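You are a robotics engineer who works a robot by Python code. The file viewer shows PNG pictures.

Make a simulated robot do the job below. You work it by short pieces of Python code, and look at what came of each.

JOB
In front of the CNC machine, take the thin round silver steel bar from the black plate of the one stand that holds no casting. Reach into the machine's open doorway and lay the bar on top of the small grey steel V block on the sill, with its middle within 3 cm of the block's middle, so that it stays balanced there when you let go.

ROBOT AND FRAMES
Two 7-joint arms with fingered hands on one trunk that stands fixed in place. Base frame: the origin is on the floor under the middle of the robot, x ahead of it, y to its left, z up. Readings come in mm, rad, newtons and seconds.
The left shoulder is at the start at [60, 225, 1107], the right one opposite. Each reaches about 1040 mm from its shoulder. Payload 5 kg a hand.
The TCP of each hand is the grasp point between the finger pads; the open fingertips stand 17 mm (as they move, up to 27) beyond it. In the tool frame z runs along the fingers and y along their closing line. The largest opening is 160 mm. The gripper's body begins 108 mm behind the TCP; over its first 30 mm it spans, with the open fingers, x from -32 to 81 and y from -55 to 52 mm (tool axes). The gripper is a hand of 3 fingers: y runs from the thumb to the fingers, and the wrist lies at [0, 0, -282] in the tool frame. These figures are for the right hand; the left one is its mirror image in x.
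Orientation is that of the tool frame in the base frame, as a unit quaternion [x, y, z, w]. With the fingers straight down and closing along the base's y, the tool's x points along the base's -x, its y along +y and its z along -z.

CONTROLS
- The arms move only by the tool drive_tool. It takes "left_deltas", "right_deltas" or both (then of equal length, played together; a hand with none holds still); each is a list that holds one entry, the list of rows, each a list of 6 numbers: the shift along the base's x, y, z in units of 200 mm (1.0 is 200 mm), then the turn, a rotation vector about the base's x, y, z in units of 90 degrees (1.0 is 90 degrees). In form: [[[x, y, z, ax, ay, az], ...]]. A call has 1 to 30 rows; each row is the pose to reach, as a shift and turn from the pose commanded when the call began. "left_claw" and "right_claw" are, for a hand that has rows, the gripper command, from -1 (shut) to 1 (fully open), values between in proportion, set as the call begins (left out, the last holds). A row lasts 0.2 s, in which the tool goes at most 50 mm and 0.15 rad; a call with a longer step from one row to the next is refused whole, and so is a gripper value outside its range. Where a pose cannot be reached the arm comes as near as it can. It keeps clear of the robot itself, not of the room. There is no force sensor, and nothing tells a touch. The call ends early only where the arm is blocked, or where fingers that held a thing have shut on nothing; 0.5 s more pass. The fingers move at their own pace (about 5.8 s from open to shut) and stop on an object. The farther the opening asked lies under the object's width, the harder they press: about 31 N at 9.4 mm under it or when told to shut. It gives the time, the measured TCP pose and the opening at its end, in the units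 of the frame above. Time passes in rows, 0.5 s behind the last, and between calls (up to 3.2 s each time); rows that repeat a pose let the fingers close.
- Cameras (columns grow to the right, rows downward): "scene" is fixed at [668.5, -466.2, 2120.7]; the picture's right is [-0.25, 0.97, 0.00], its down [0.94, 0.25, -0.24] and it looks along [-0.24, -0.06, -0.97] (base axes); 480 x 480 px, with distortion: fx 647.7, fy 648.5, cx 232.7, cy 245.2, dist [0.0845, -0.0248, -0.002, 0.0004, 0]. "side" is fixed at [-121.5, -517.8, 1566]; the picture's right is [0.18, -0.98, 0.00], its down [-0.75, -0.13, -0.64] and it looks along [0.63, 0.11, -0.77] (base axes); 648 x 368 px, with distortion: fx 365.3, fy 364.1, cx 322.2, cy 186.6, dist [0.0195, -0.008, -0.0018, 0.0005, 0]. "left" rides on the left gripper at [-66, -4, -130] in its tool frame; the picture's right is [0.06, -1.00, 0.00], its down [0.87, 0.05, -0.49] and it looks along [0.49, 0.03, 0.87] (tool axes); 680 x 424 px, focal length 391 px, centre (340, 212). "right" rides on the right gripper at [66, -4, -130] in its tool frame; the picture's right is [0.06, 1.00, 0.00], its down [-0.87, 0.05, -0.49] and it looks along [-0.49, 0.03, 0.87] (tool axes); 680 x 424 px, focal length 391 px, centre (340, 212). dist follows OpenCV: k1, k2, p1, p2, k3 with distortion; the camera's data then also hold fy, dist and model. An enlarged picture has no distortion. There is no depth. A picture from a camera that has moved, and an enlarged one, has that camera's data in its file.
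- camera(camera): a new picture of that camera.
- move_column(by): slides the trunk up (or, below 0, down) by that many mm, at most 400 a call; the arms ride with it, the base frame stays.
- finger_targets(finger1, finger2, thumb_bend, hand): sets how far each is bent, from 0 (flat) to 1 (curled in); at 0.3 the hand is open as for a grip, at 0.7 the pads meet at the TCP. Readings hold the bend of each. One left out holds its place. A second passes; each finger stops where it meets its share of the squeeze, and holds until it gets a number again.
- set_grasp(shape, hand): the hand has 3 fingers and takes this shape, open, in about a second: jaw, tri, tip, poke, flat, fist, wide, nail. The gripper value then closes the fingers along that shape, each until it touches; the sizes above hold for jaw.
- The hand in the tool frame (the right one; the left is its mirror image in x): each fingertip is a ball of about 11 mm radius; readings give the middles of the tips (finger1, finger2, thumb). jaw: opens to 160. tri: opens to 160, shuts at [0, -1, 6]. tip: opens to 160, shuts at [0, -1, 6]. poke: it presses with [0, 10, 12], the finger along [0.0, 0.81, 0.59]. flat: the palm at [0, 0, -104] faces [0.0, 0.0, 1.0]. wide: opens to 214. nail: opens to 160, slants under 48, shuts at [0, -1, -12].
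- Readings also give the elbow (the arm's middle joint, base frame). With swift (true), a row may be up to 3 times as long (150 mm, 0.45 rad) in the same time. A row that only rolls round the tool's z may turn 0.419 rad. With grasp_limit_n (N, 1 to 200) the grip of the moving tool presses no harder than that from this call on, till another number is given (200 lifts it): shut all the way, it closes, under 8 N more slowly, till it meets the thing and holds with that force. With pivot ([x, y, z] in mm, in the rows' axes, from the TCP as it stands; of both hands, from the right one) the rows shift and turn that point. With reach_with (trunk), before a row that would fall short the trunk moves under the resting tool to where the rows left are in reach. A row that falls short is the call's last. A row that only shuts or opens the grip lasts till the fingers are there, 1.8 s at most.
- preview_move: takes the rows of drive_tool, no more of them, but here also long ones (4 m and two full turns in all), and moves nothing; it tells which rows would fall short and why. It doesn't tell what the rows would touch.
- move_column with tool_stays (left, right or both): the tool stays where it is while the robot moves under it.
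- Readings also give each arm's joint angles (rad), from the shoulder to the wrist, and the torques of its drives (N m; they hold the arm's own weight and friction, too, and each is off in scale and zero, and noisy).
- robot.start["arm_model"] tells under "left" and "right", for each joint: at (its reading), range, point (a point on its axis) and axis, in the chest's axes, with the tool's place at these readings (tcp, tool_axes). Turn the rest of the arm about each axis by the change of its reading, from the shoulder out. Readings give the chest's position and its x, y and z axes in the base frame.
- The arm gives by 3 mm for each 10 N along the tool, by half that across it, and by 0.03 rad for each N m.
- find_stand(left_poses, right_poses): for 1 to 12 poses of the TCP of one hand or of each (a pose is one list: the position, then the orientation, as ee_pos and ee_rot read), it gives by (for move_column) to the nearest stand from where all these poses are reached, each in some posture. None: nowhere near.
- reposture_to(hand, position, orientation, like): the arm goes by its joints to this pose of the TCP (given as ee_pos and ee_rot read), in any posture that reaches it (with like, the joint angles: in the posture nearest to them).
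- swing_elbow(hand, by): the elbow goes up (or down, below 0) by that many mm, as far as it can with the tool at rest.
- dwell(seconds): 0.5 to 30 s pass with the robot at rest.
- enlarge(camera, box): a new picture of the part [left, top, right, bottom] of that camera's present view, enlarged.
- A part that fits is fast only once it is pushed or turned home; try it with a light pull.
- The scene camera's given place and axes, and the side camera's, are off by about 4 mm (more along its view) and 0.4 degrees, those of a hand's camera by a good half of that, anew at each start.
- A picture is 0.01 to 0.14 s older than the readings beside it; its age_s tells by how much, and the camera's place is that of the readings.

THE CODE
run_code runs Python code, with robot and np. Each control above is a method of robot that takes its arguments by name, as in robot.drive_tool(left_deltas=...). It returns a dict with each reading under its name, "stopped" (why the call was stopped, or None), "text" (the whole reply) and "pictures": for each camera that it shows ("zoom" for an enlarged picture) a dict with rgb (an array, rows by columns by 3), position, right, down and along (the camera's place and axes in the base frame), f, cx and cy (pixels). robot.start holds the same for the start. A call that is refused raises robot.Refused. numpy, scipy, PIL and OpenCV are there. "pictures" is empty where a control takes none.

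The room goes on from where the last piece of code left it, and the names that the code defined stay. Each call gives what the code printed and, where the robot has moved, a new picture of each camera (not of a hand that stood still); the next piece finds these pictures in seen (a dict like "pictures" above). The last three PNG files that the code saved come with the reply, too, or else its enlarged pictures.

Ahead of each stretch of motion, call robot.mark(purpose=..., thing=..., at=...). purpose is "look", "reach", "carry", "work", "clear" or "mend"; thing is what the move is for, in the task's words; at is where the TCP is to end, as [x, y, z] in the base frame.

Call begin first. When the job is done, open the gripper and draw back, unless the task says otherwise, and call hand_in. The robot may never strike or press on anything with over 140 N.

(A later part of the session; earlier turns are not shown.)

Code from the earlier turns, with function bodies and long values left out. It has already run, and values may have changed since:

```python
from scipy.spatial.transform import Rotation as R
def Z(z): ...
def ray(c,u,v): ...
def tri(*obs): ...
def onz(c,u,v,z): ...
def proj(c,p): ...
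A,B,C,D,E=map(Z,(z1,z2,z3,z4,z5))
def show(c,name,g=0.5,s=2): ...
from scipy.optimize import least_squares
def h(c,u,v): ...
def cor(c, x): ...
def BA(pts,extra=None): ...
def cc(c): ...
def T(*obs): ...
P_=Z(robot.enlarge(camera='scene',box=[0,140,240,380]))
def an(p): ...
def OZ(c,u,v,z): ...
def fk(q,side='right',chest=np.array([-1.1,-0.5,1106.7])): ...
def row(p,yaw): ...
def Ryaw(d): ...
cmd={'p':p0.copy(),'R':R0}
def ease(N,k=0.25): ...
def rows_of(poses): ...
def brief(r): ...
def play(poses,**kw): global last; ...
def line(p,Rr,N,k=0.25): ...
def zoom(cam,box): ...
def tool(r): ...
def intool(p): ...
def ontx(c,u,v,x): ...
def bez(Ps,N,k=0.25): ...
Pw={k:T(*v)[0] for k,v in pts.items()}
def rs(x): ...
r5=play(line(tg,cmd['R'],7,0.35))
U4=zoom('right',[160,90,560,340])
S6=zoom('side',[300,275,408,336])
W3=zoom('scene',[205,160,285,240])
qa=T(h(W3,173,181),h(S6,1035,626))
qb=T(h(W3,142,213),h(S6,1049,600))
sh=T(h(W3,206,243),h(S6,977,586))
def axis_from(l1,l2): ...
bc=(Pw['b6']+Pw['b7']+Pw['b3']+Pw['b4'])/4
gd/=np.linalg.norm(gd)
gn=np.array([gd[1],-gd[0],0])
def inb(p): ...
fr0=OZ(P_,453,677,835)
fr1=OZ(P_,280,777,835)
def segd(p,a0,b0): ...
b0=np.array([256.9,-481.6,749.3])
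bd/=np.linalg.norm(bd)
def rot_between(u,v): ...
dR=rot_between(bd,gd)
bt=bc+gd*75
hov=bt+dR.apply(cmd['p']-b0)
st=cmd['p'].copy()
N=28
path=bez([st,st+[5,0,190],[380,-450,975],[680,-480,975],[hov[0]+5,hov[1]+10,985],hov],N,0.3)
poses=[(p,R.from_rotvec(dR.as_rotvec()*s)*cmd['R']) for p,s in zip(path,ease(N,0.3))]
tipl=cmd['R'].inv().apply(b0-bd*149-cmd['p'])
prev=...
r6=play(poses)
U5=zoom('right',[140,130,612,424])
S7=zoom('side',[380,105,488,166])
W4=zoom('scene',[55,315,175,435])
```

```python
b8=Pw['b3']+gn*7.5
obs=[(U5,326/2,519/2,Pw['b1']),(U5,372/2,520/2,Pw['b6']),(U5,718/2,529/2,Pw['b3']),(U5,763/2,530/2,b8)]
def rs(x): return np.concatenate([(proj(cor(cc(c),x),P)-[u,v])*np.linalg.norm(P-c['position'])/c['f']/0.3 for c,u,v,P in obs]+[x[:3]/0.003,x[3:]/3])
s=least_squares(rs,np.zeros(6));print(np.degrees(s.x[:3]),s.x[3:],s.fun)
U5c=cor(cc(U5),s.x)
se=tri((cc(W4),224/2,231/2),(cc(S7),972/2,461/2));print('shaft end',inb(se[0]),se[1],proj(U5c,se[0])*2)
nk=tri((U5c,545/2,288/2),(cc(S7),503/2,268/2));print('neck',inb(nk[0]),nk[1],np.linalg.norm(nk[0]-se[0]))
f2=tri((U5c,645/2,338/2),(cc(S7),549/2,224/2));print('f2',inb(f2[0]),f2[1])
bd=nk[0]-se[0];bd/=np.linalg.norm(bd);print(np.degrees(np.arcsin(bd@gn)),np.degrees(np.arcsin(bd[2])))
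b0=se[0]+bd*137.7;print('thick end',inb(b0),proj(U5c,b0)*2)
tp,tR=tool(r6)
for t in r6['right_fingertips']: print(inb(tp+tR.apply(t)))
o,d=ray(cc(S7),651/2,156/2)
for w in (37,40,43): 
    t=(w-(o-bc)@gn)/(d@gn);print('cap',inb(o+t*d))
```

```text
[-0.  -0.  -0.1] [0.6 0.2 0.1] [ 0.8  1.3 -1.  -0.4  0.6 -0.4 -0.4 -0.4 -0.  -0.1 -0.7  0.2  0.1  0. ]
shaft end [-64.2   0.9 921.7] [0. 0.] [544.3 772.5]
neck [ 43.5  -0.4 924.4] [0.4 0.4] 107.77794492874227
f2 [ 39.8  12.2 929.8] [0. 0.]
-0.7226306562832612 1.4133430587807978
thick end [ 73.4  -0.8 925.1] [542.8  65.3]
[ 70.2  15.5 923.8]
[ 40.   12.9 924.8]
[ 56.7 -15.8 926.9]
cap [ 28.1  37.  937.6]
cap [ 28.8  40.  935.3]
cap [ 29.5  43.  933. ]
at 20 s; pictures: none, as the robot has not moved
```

```python
dR=rot_between(bd,gd)
bt=bc+gd*70.0;bt[2]=878.9
tg=bt+dR.apply(cmd['p']-b0);print(tg-cmd['p'])
robot.mark(purpose='carry',thing='thin round silver steel bar',at=[float(x) for x in tg])
st=cmd['p'].copy();poses=[]
for s_ in [0.04,0.2,0.45,0.68,0.84,0.93,0.98,1.0]:
    w=min(1,s_/0.84)
    poses.append((st+(tg-st)*np.array([w,w,s_]),R.from_rotvec(dR.as_rotvec()*w)*cmd['R']))
r7=play(poses)
U6=zoom('right',[140,130,612,424]);S8=zoom('side',[380,115,488,176]);W5=zoom('scene',[65,325,145,405])
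show(U6,'a.png',0.6);show(S8,'b.png',0.7);show(W5,'c.png',0.6)
```

```text
[ -1.   -3.7 -45.8]
stopped None
time_s 21.5
right_ee_pos [669.0, -646.1, 869.1]
right_ee_rot [0.85, 0.526, -0.035, 0.023]
right_opening 8.8
right_bend [0.73, 0.74, 0.58]
right_fingertips [[14.9, 14.5, -11.7], [-15.3, 12.9, -11.1], [0.3, -16.4, -14.1]]
right_joint angles [0.421, 1.028, -0.344, 0.675, -0.518, 1.494, -0.518]
right_joint torques [-9.72, -30.18, -0.33, -9.82, -0.05, -0.26, -0.07]
right_elbow [386.8, -435.5, 1216.5]
chest position [-1.2, -0.5, 1106.6]
at 22 s; pictures: scene, right, side, a.png, b.png, c.png
```

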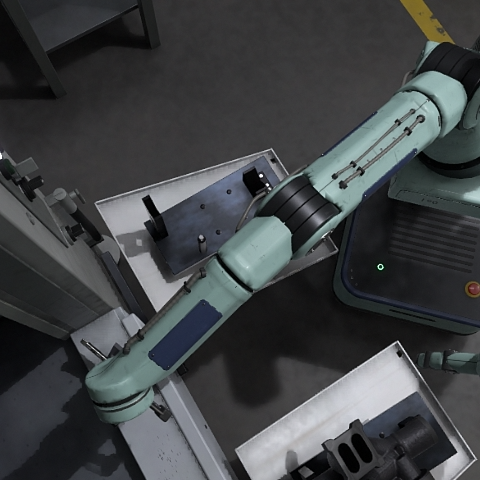

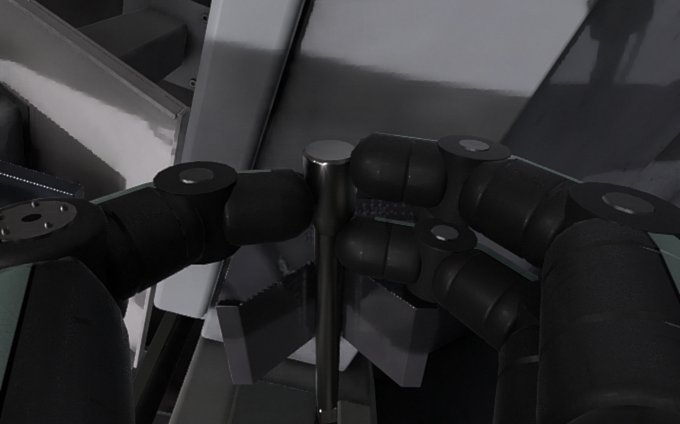

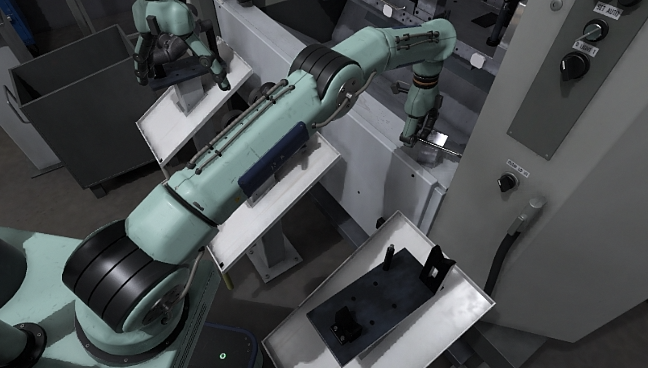

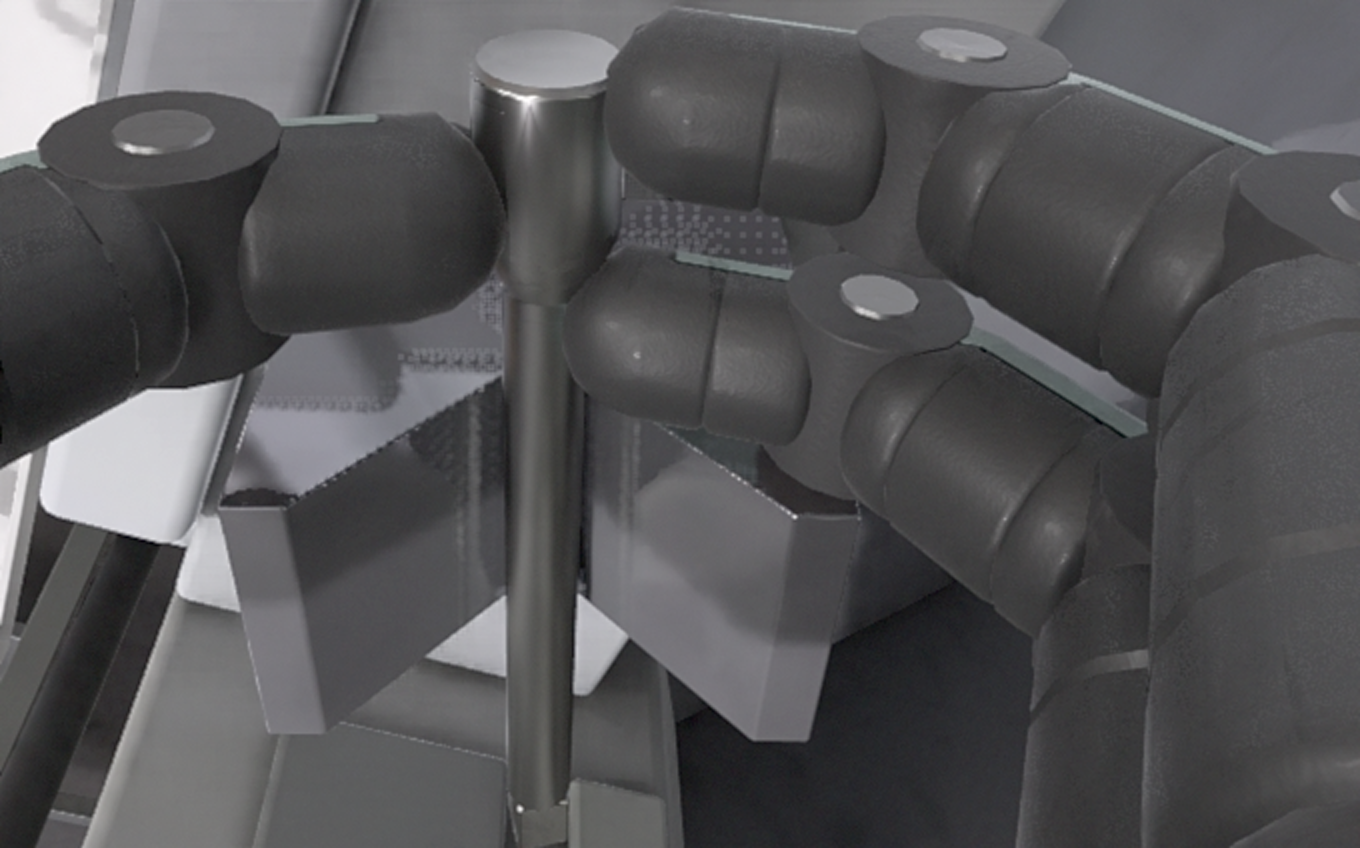

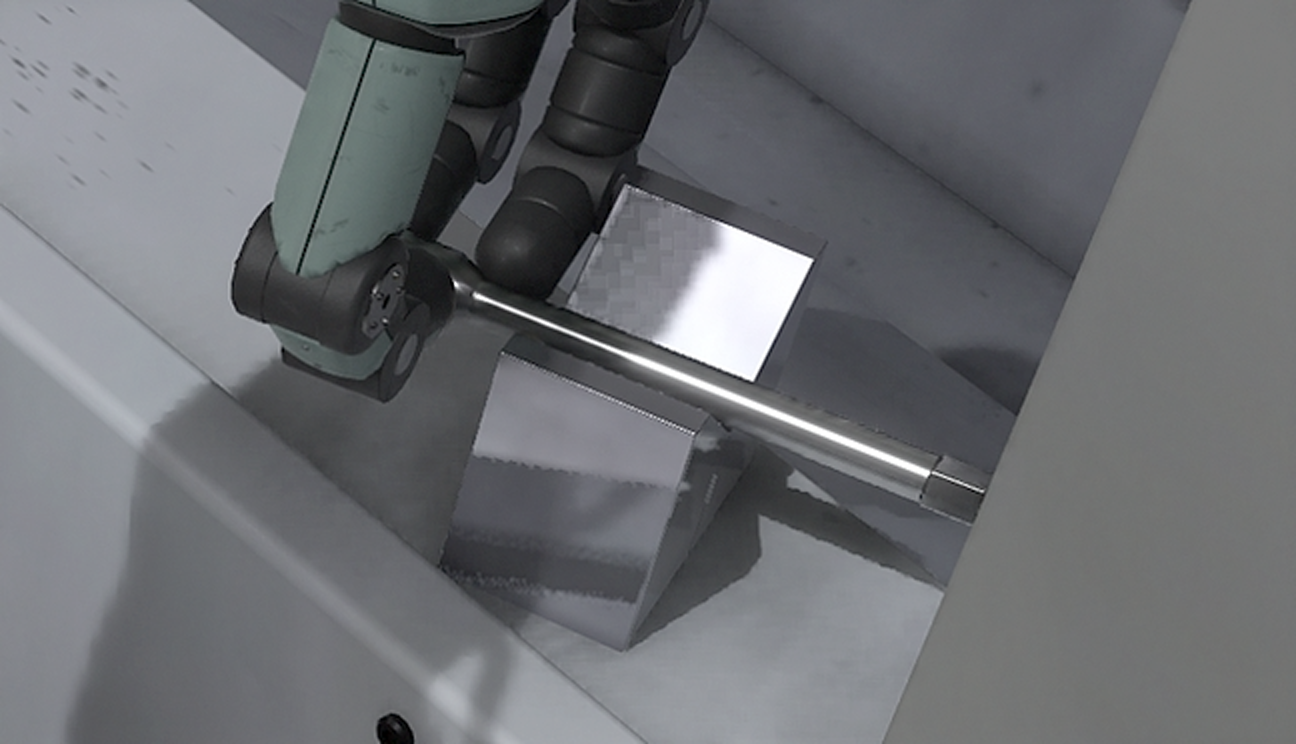

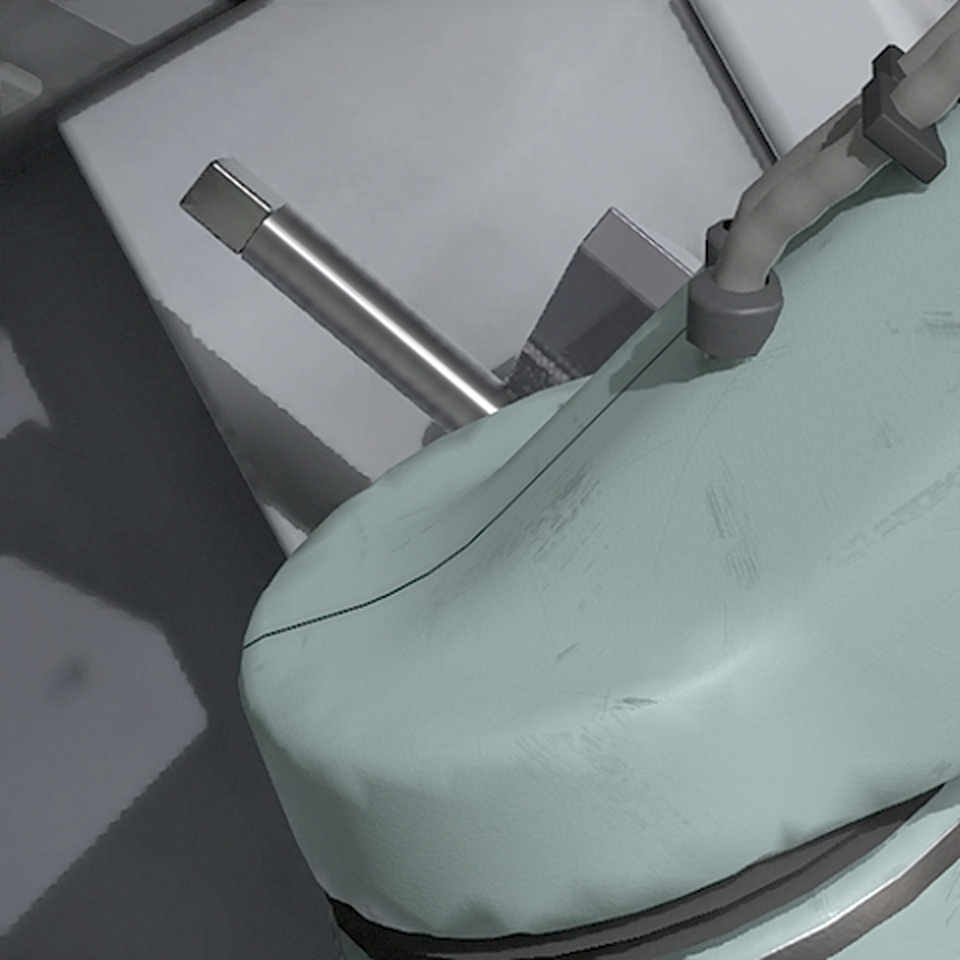

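```python
obs=[(U6,268/2,732/2,Pw['b1']),(U6,326/2,733/2,Pw['b6']),(U6,753/2,741/2,Pw['b3']),(U6,809/2,742/2,b8),(U6,219/2,508/2,Pw['b2']),(U6,287/2,508/2,Pw['b7']),(U6,795/2,517/2,Pw['b4'])]
s=least_squares(rs,np.zeros(6));print(np.degrees(s.x[:3]),s.x[3:],s.fun)
U6c=cor(cc(U6),s.x)
se=tri((cc(W5),264/2,229/2),(cc(S8),931/2,479/2));print('shaft end',inb(se[0]),se[1],proj(U6c,se[0])*2)
nk=tri((U6c,544/2,290/2),(cc(S8),474/2,299/2));print('neck',inb(nk[0]),nk[1],np.linalg.norm(nk[0]-se[0]))
f2=tri((U6c,645/2,338/2),(cc(S8),519/2,253/2));print('f2',inb(f2[0]),f2[1])
print(T(h(W5,612,208),h(S8,696,433)),Pw['b1'])
print('tool y in block axes',cmd['R'].apply([0,1,0])@gd)
```

```text
[ 0.  -0.  -0.1] [ 0.7  0.2 -1. ] [ 1.5  1.4 -1.  -0.7  0.6 -0.3 -0.8 -0.4  0.5 -0.5 -1.4  0.6  0.6 -0.1
  0.1 -0.1 -0.8  0.2  0.1 -0.3]
shaft end [-67.1  -0.8 883.2] [0.1 0.1] [537.3 782.3]
neck [ 40.4  -0.7 881.1] [0.7 0.7] 107.56137542047477
f2 [ 37.1  12.2 886.9] [0. 0.]
(array([ 604.4, -698.4,  902.4]), array([0.1, 0.1])) [ 604.7 -698.5  902.4]
tool y in block axes -0.04256260438455914
at 22 s; pictures: none, as the robot has not moved
```

```python
robot.mark(purpose='clear',thing='thin round silver steel bar',at=[500.,-450.,1020.])
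r8=play([(cmd['p'],cmd['R'])],right_claw=-0.5)
U7=zoom('right',[140,130,612,424]);S9=zoom('side',[380,115,488,176]);W6=zoom('scene',[65,325,145,405])
show(U7,'a.png',0.6);show(S9,'b.png',0.7);show(W6,'c.png',0.6)
```

```text
stopped None
time_s 22.9
right_ee_pos [668.0, -647.2, 867.3]
right_ee_rot [0.85, 0.526, -0.035, 0.023]
right_opening 45.2
right_bend [0.65, 0.65, 0.5]
right_fingertips [[14.8, 29.8, -12.2], [-14.5, 30.3, -12.2], [-0.5, -32.1, -14.4]]
right_joint angles [0.421, 1.028, -0.344, 0.679, -0.518, 1.489, -0.517]
right_joint torques [-9.91, -31.45, -0.2, -9.59, -0.11, -0.04, 0.01]
right_elbow [386.8, -435.5, 1216.5]
chest position [-1.1, -0.6, 1106.5]
at 23 s; pictures: scene, right, side, a.png, b.png, c.png
```

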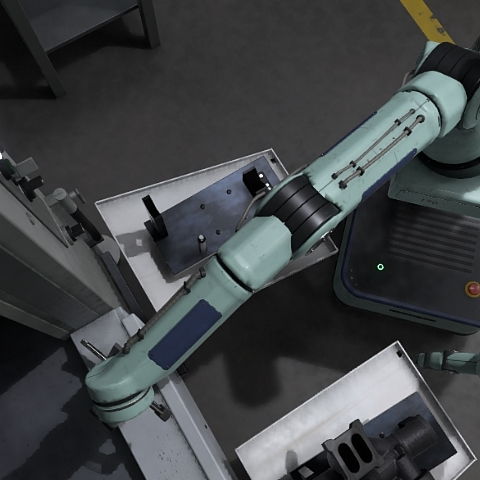

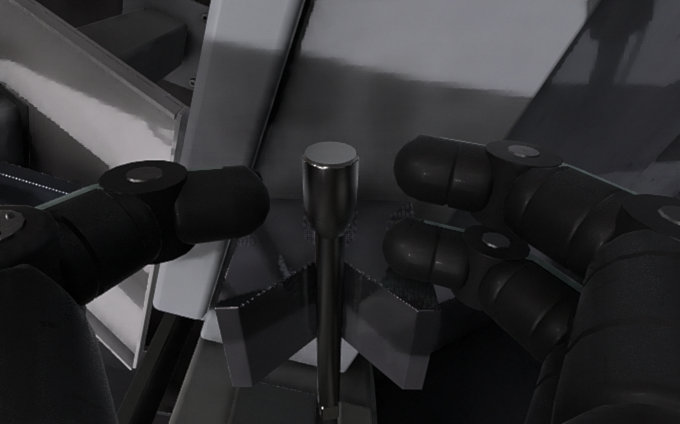

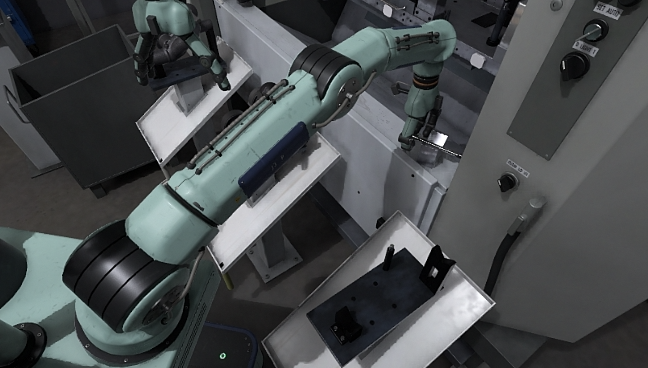

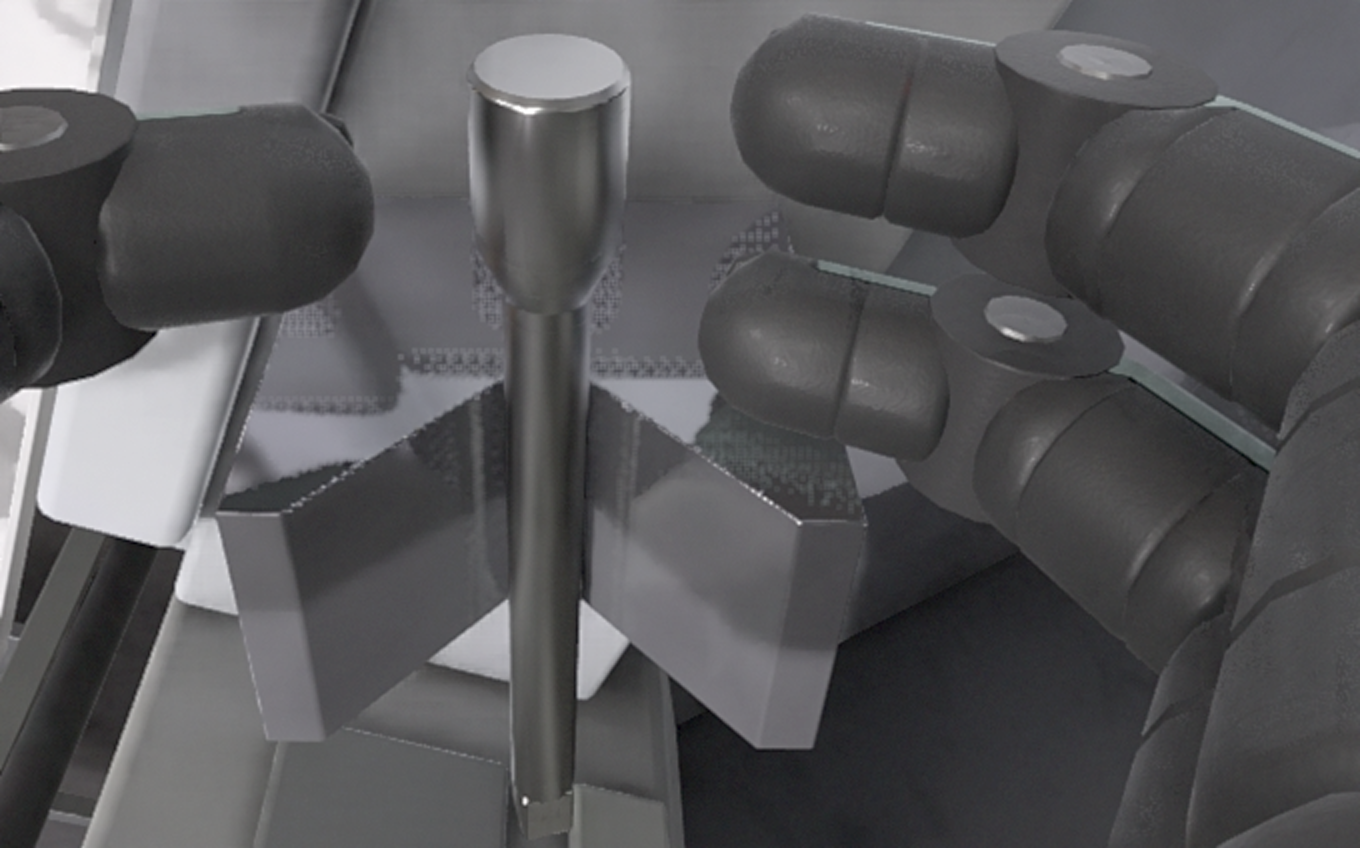

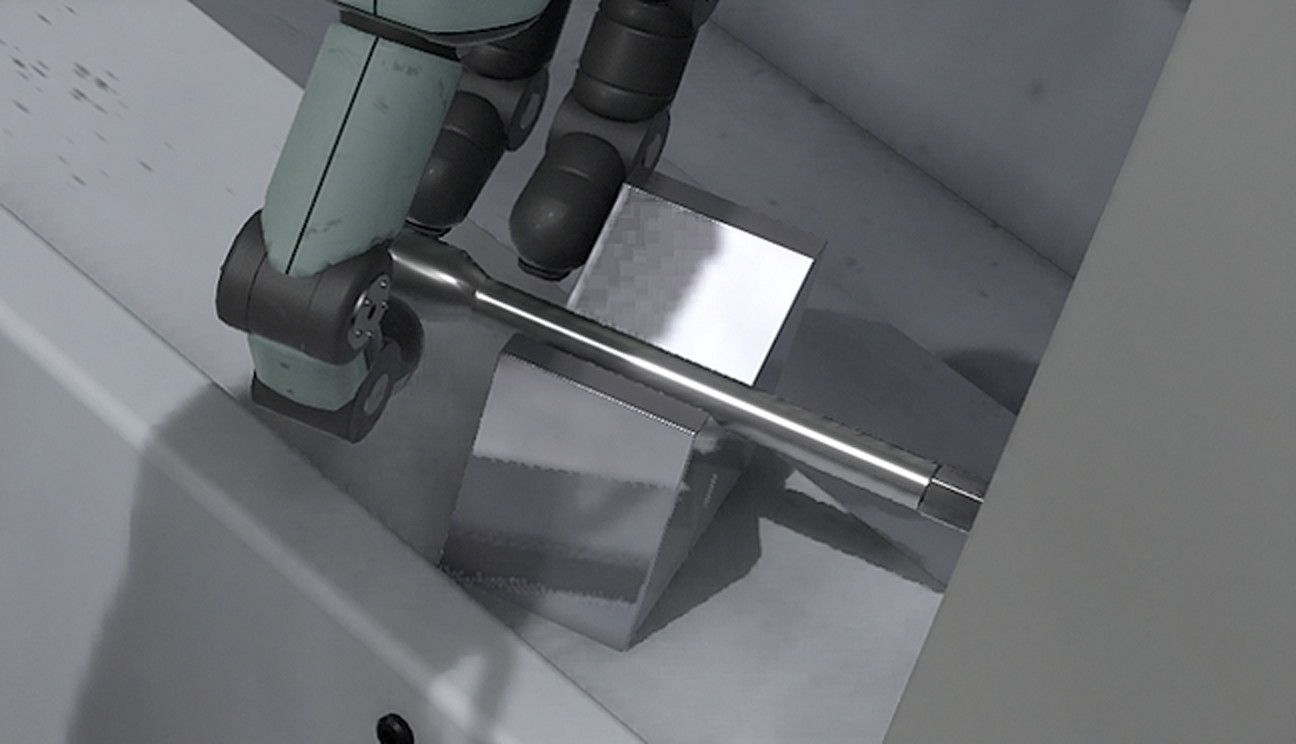

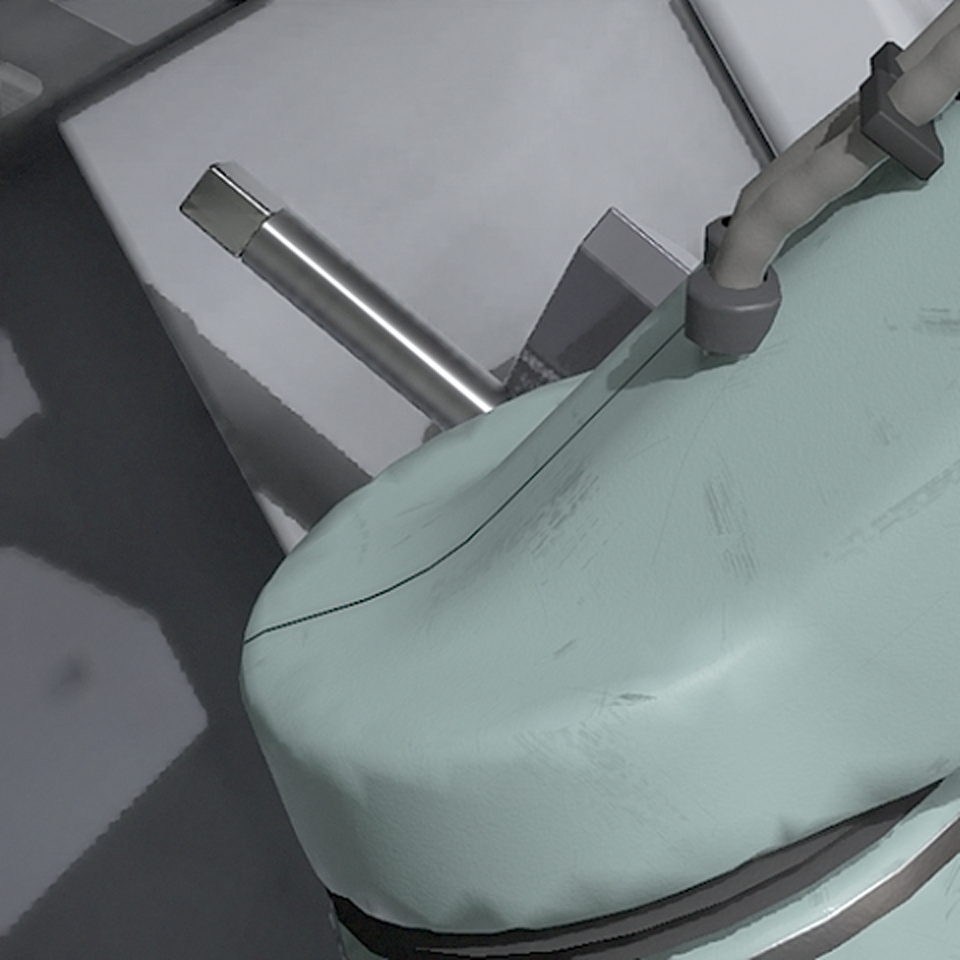

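```python
st=cmd['p'].copy();en=np.array([500.,-450.,1020.])
N=16
path=bez([st,st+gd*45+[0,0,70],[630,-540,1010],en],N,0.3)
Rf=Ryaw(-116);rv=(Rf*cmd['R'].inv()).as_rotvec()
poses=[(p,R.from_rotvec(rv*s_)*cmd['R']) for p,s_ in zip(path,ease(N,0.3))]
r9=play(poses,right_claw=1)
S10=zoom('side',[380,115,488,176]);W7=zoom('scene',[65,325,155,415])
show(S10,'b.png',0.7);show(W7,'c.png',0.6)
```

```text
stopped None
time_s 26.5
right_ee_pos [500.3, -450.4, 1019.2]
right_ee_rot [0.848, 0.529, -0.001, 0.002]
right_opening 160.0
right_bend [0.3, 0.3, 0.3]
right_fingertips [[14.8, 90.7, 5.9], [-15.7, 91.4, 6.3], [0.2, -91.8, 4.7]]
right_joint angles [-0.005, 0.246, -0.386, 1.801, -0.604, 1.175, -0.093]
right_joint torques [-5.87, -15.24, 2.92, -9.06, 0.09, 0.07, -0.09]
right_elbow [192.7, -367.5, 1460.0]
chest position [-1.2, -0.5, 1106.6]
at 26 s; pictures: scene, right, side, b.png, c.png
```

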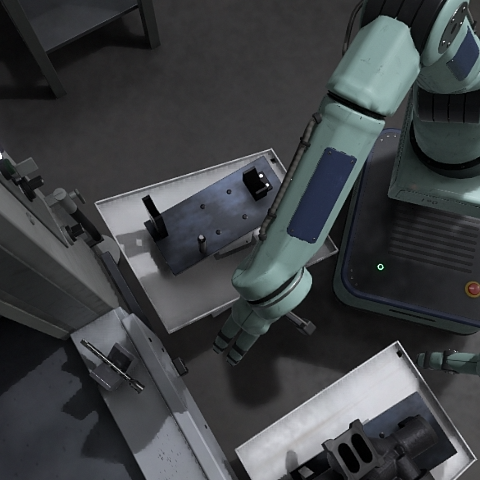

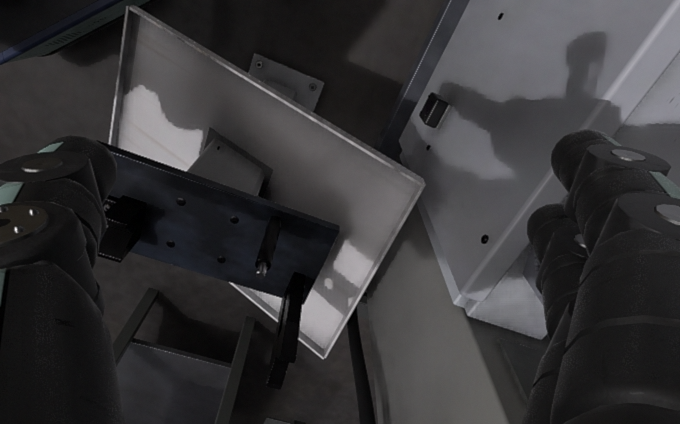

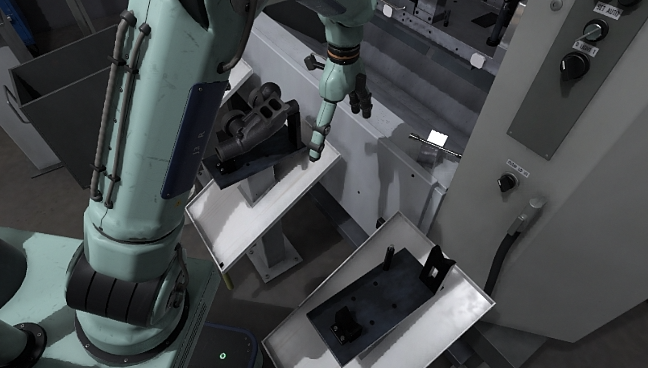

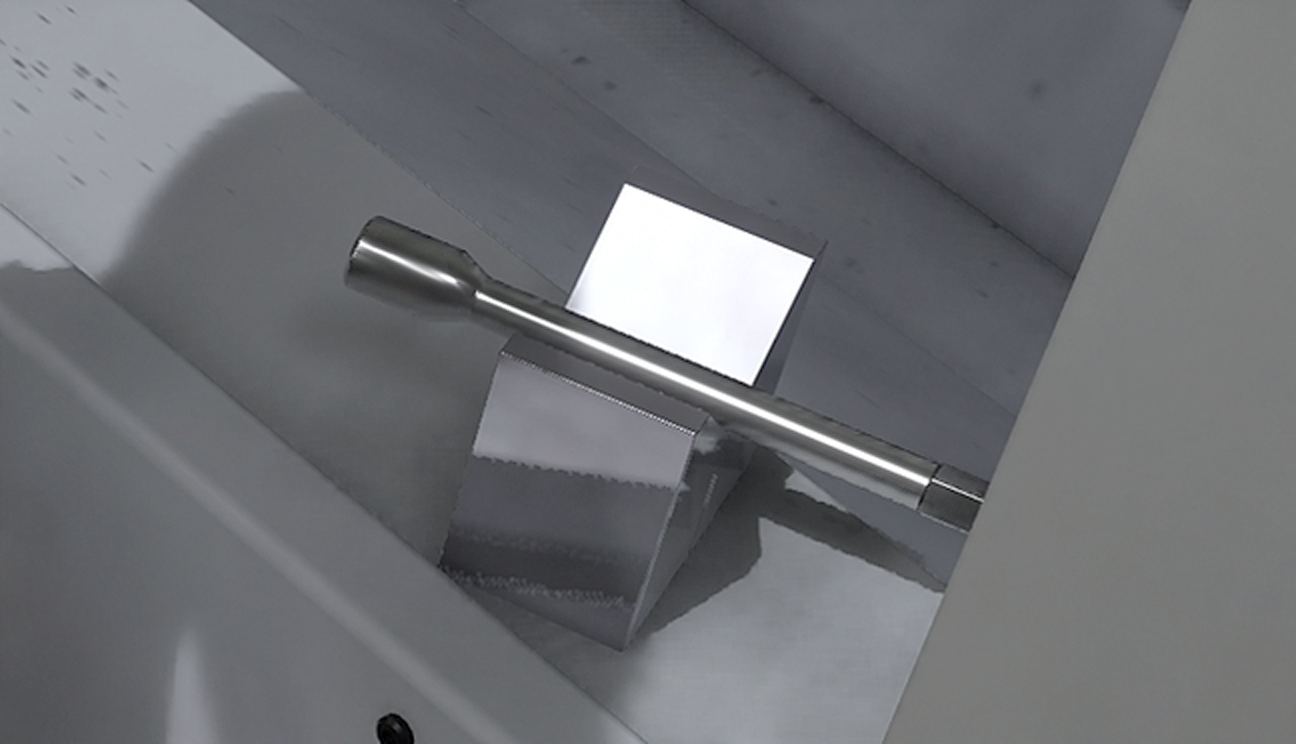

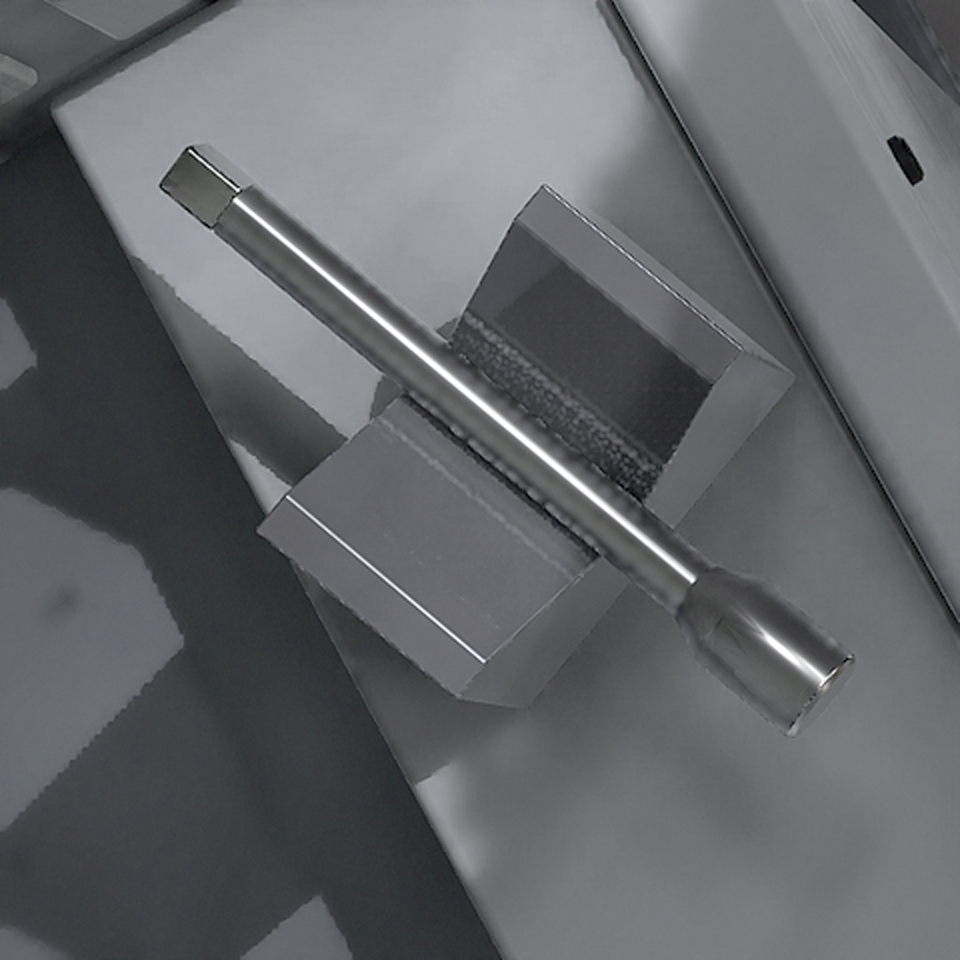

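```python
p1=T(h(W7,824,697),h(S10,359,251))[0];p2=T(h(W7,235,207),h(S10,928,487))[0]
d=(p2-p1)/np.linalg.norm(p2-p1);mid=p1+d*74.7
print(inb(p1),inb(p2),inb(mid),np.linalg.norm(mid-[bc[0],bc[1],868.5]))
print(T(h(W7,544,186),h(S10,696,433))[0]-Pw['b1'])
```

```text
[ 69.6  -0.2 880.3] [-67.2  -0.3 880.4] [ -5.1  -0.3 880.3] 12.878969337702447
[-0.2  0.1 -0.2]
at 26 s; pictures: none, as the robot has not moved
```

Request:
hand_in()

```text
Handed in.
```

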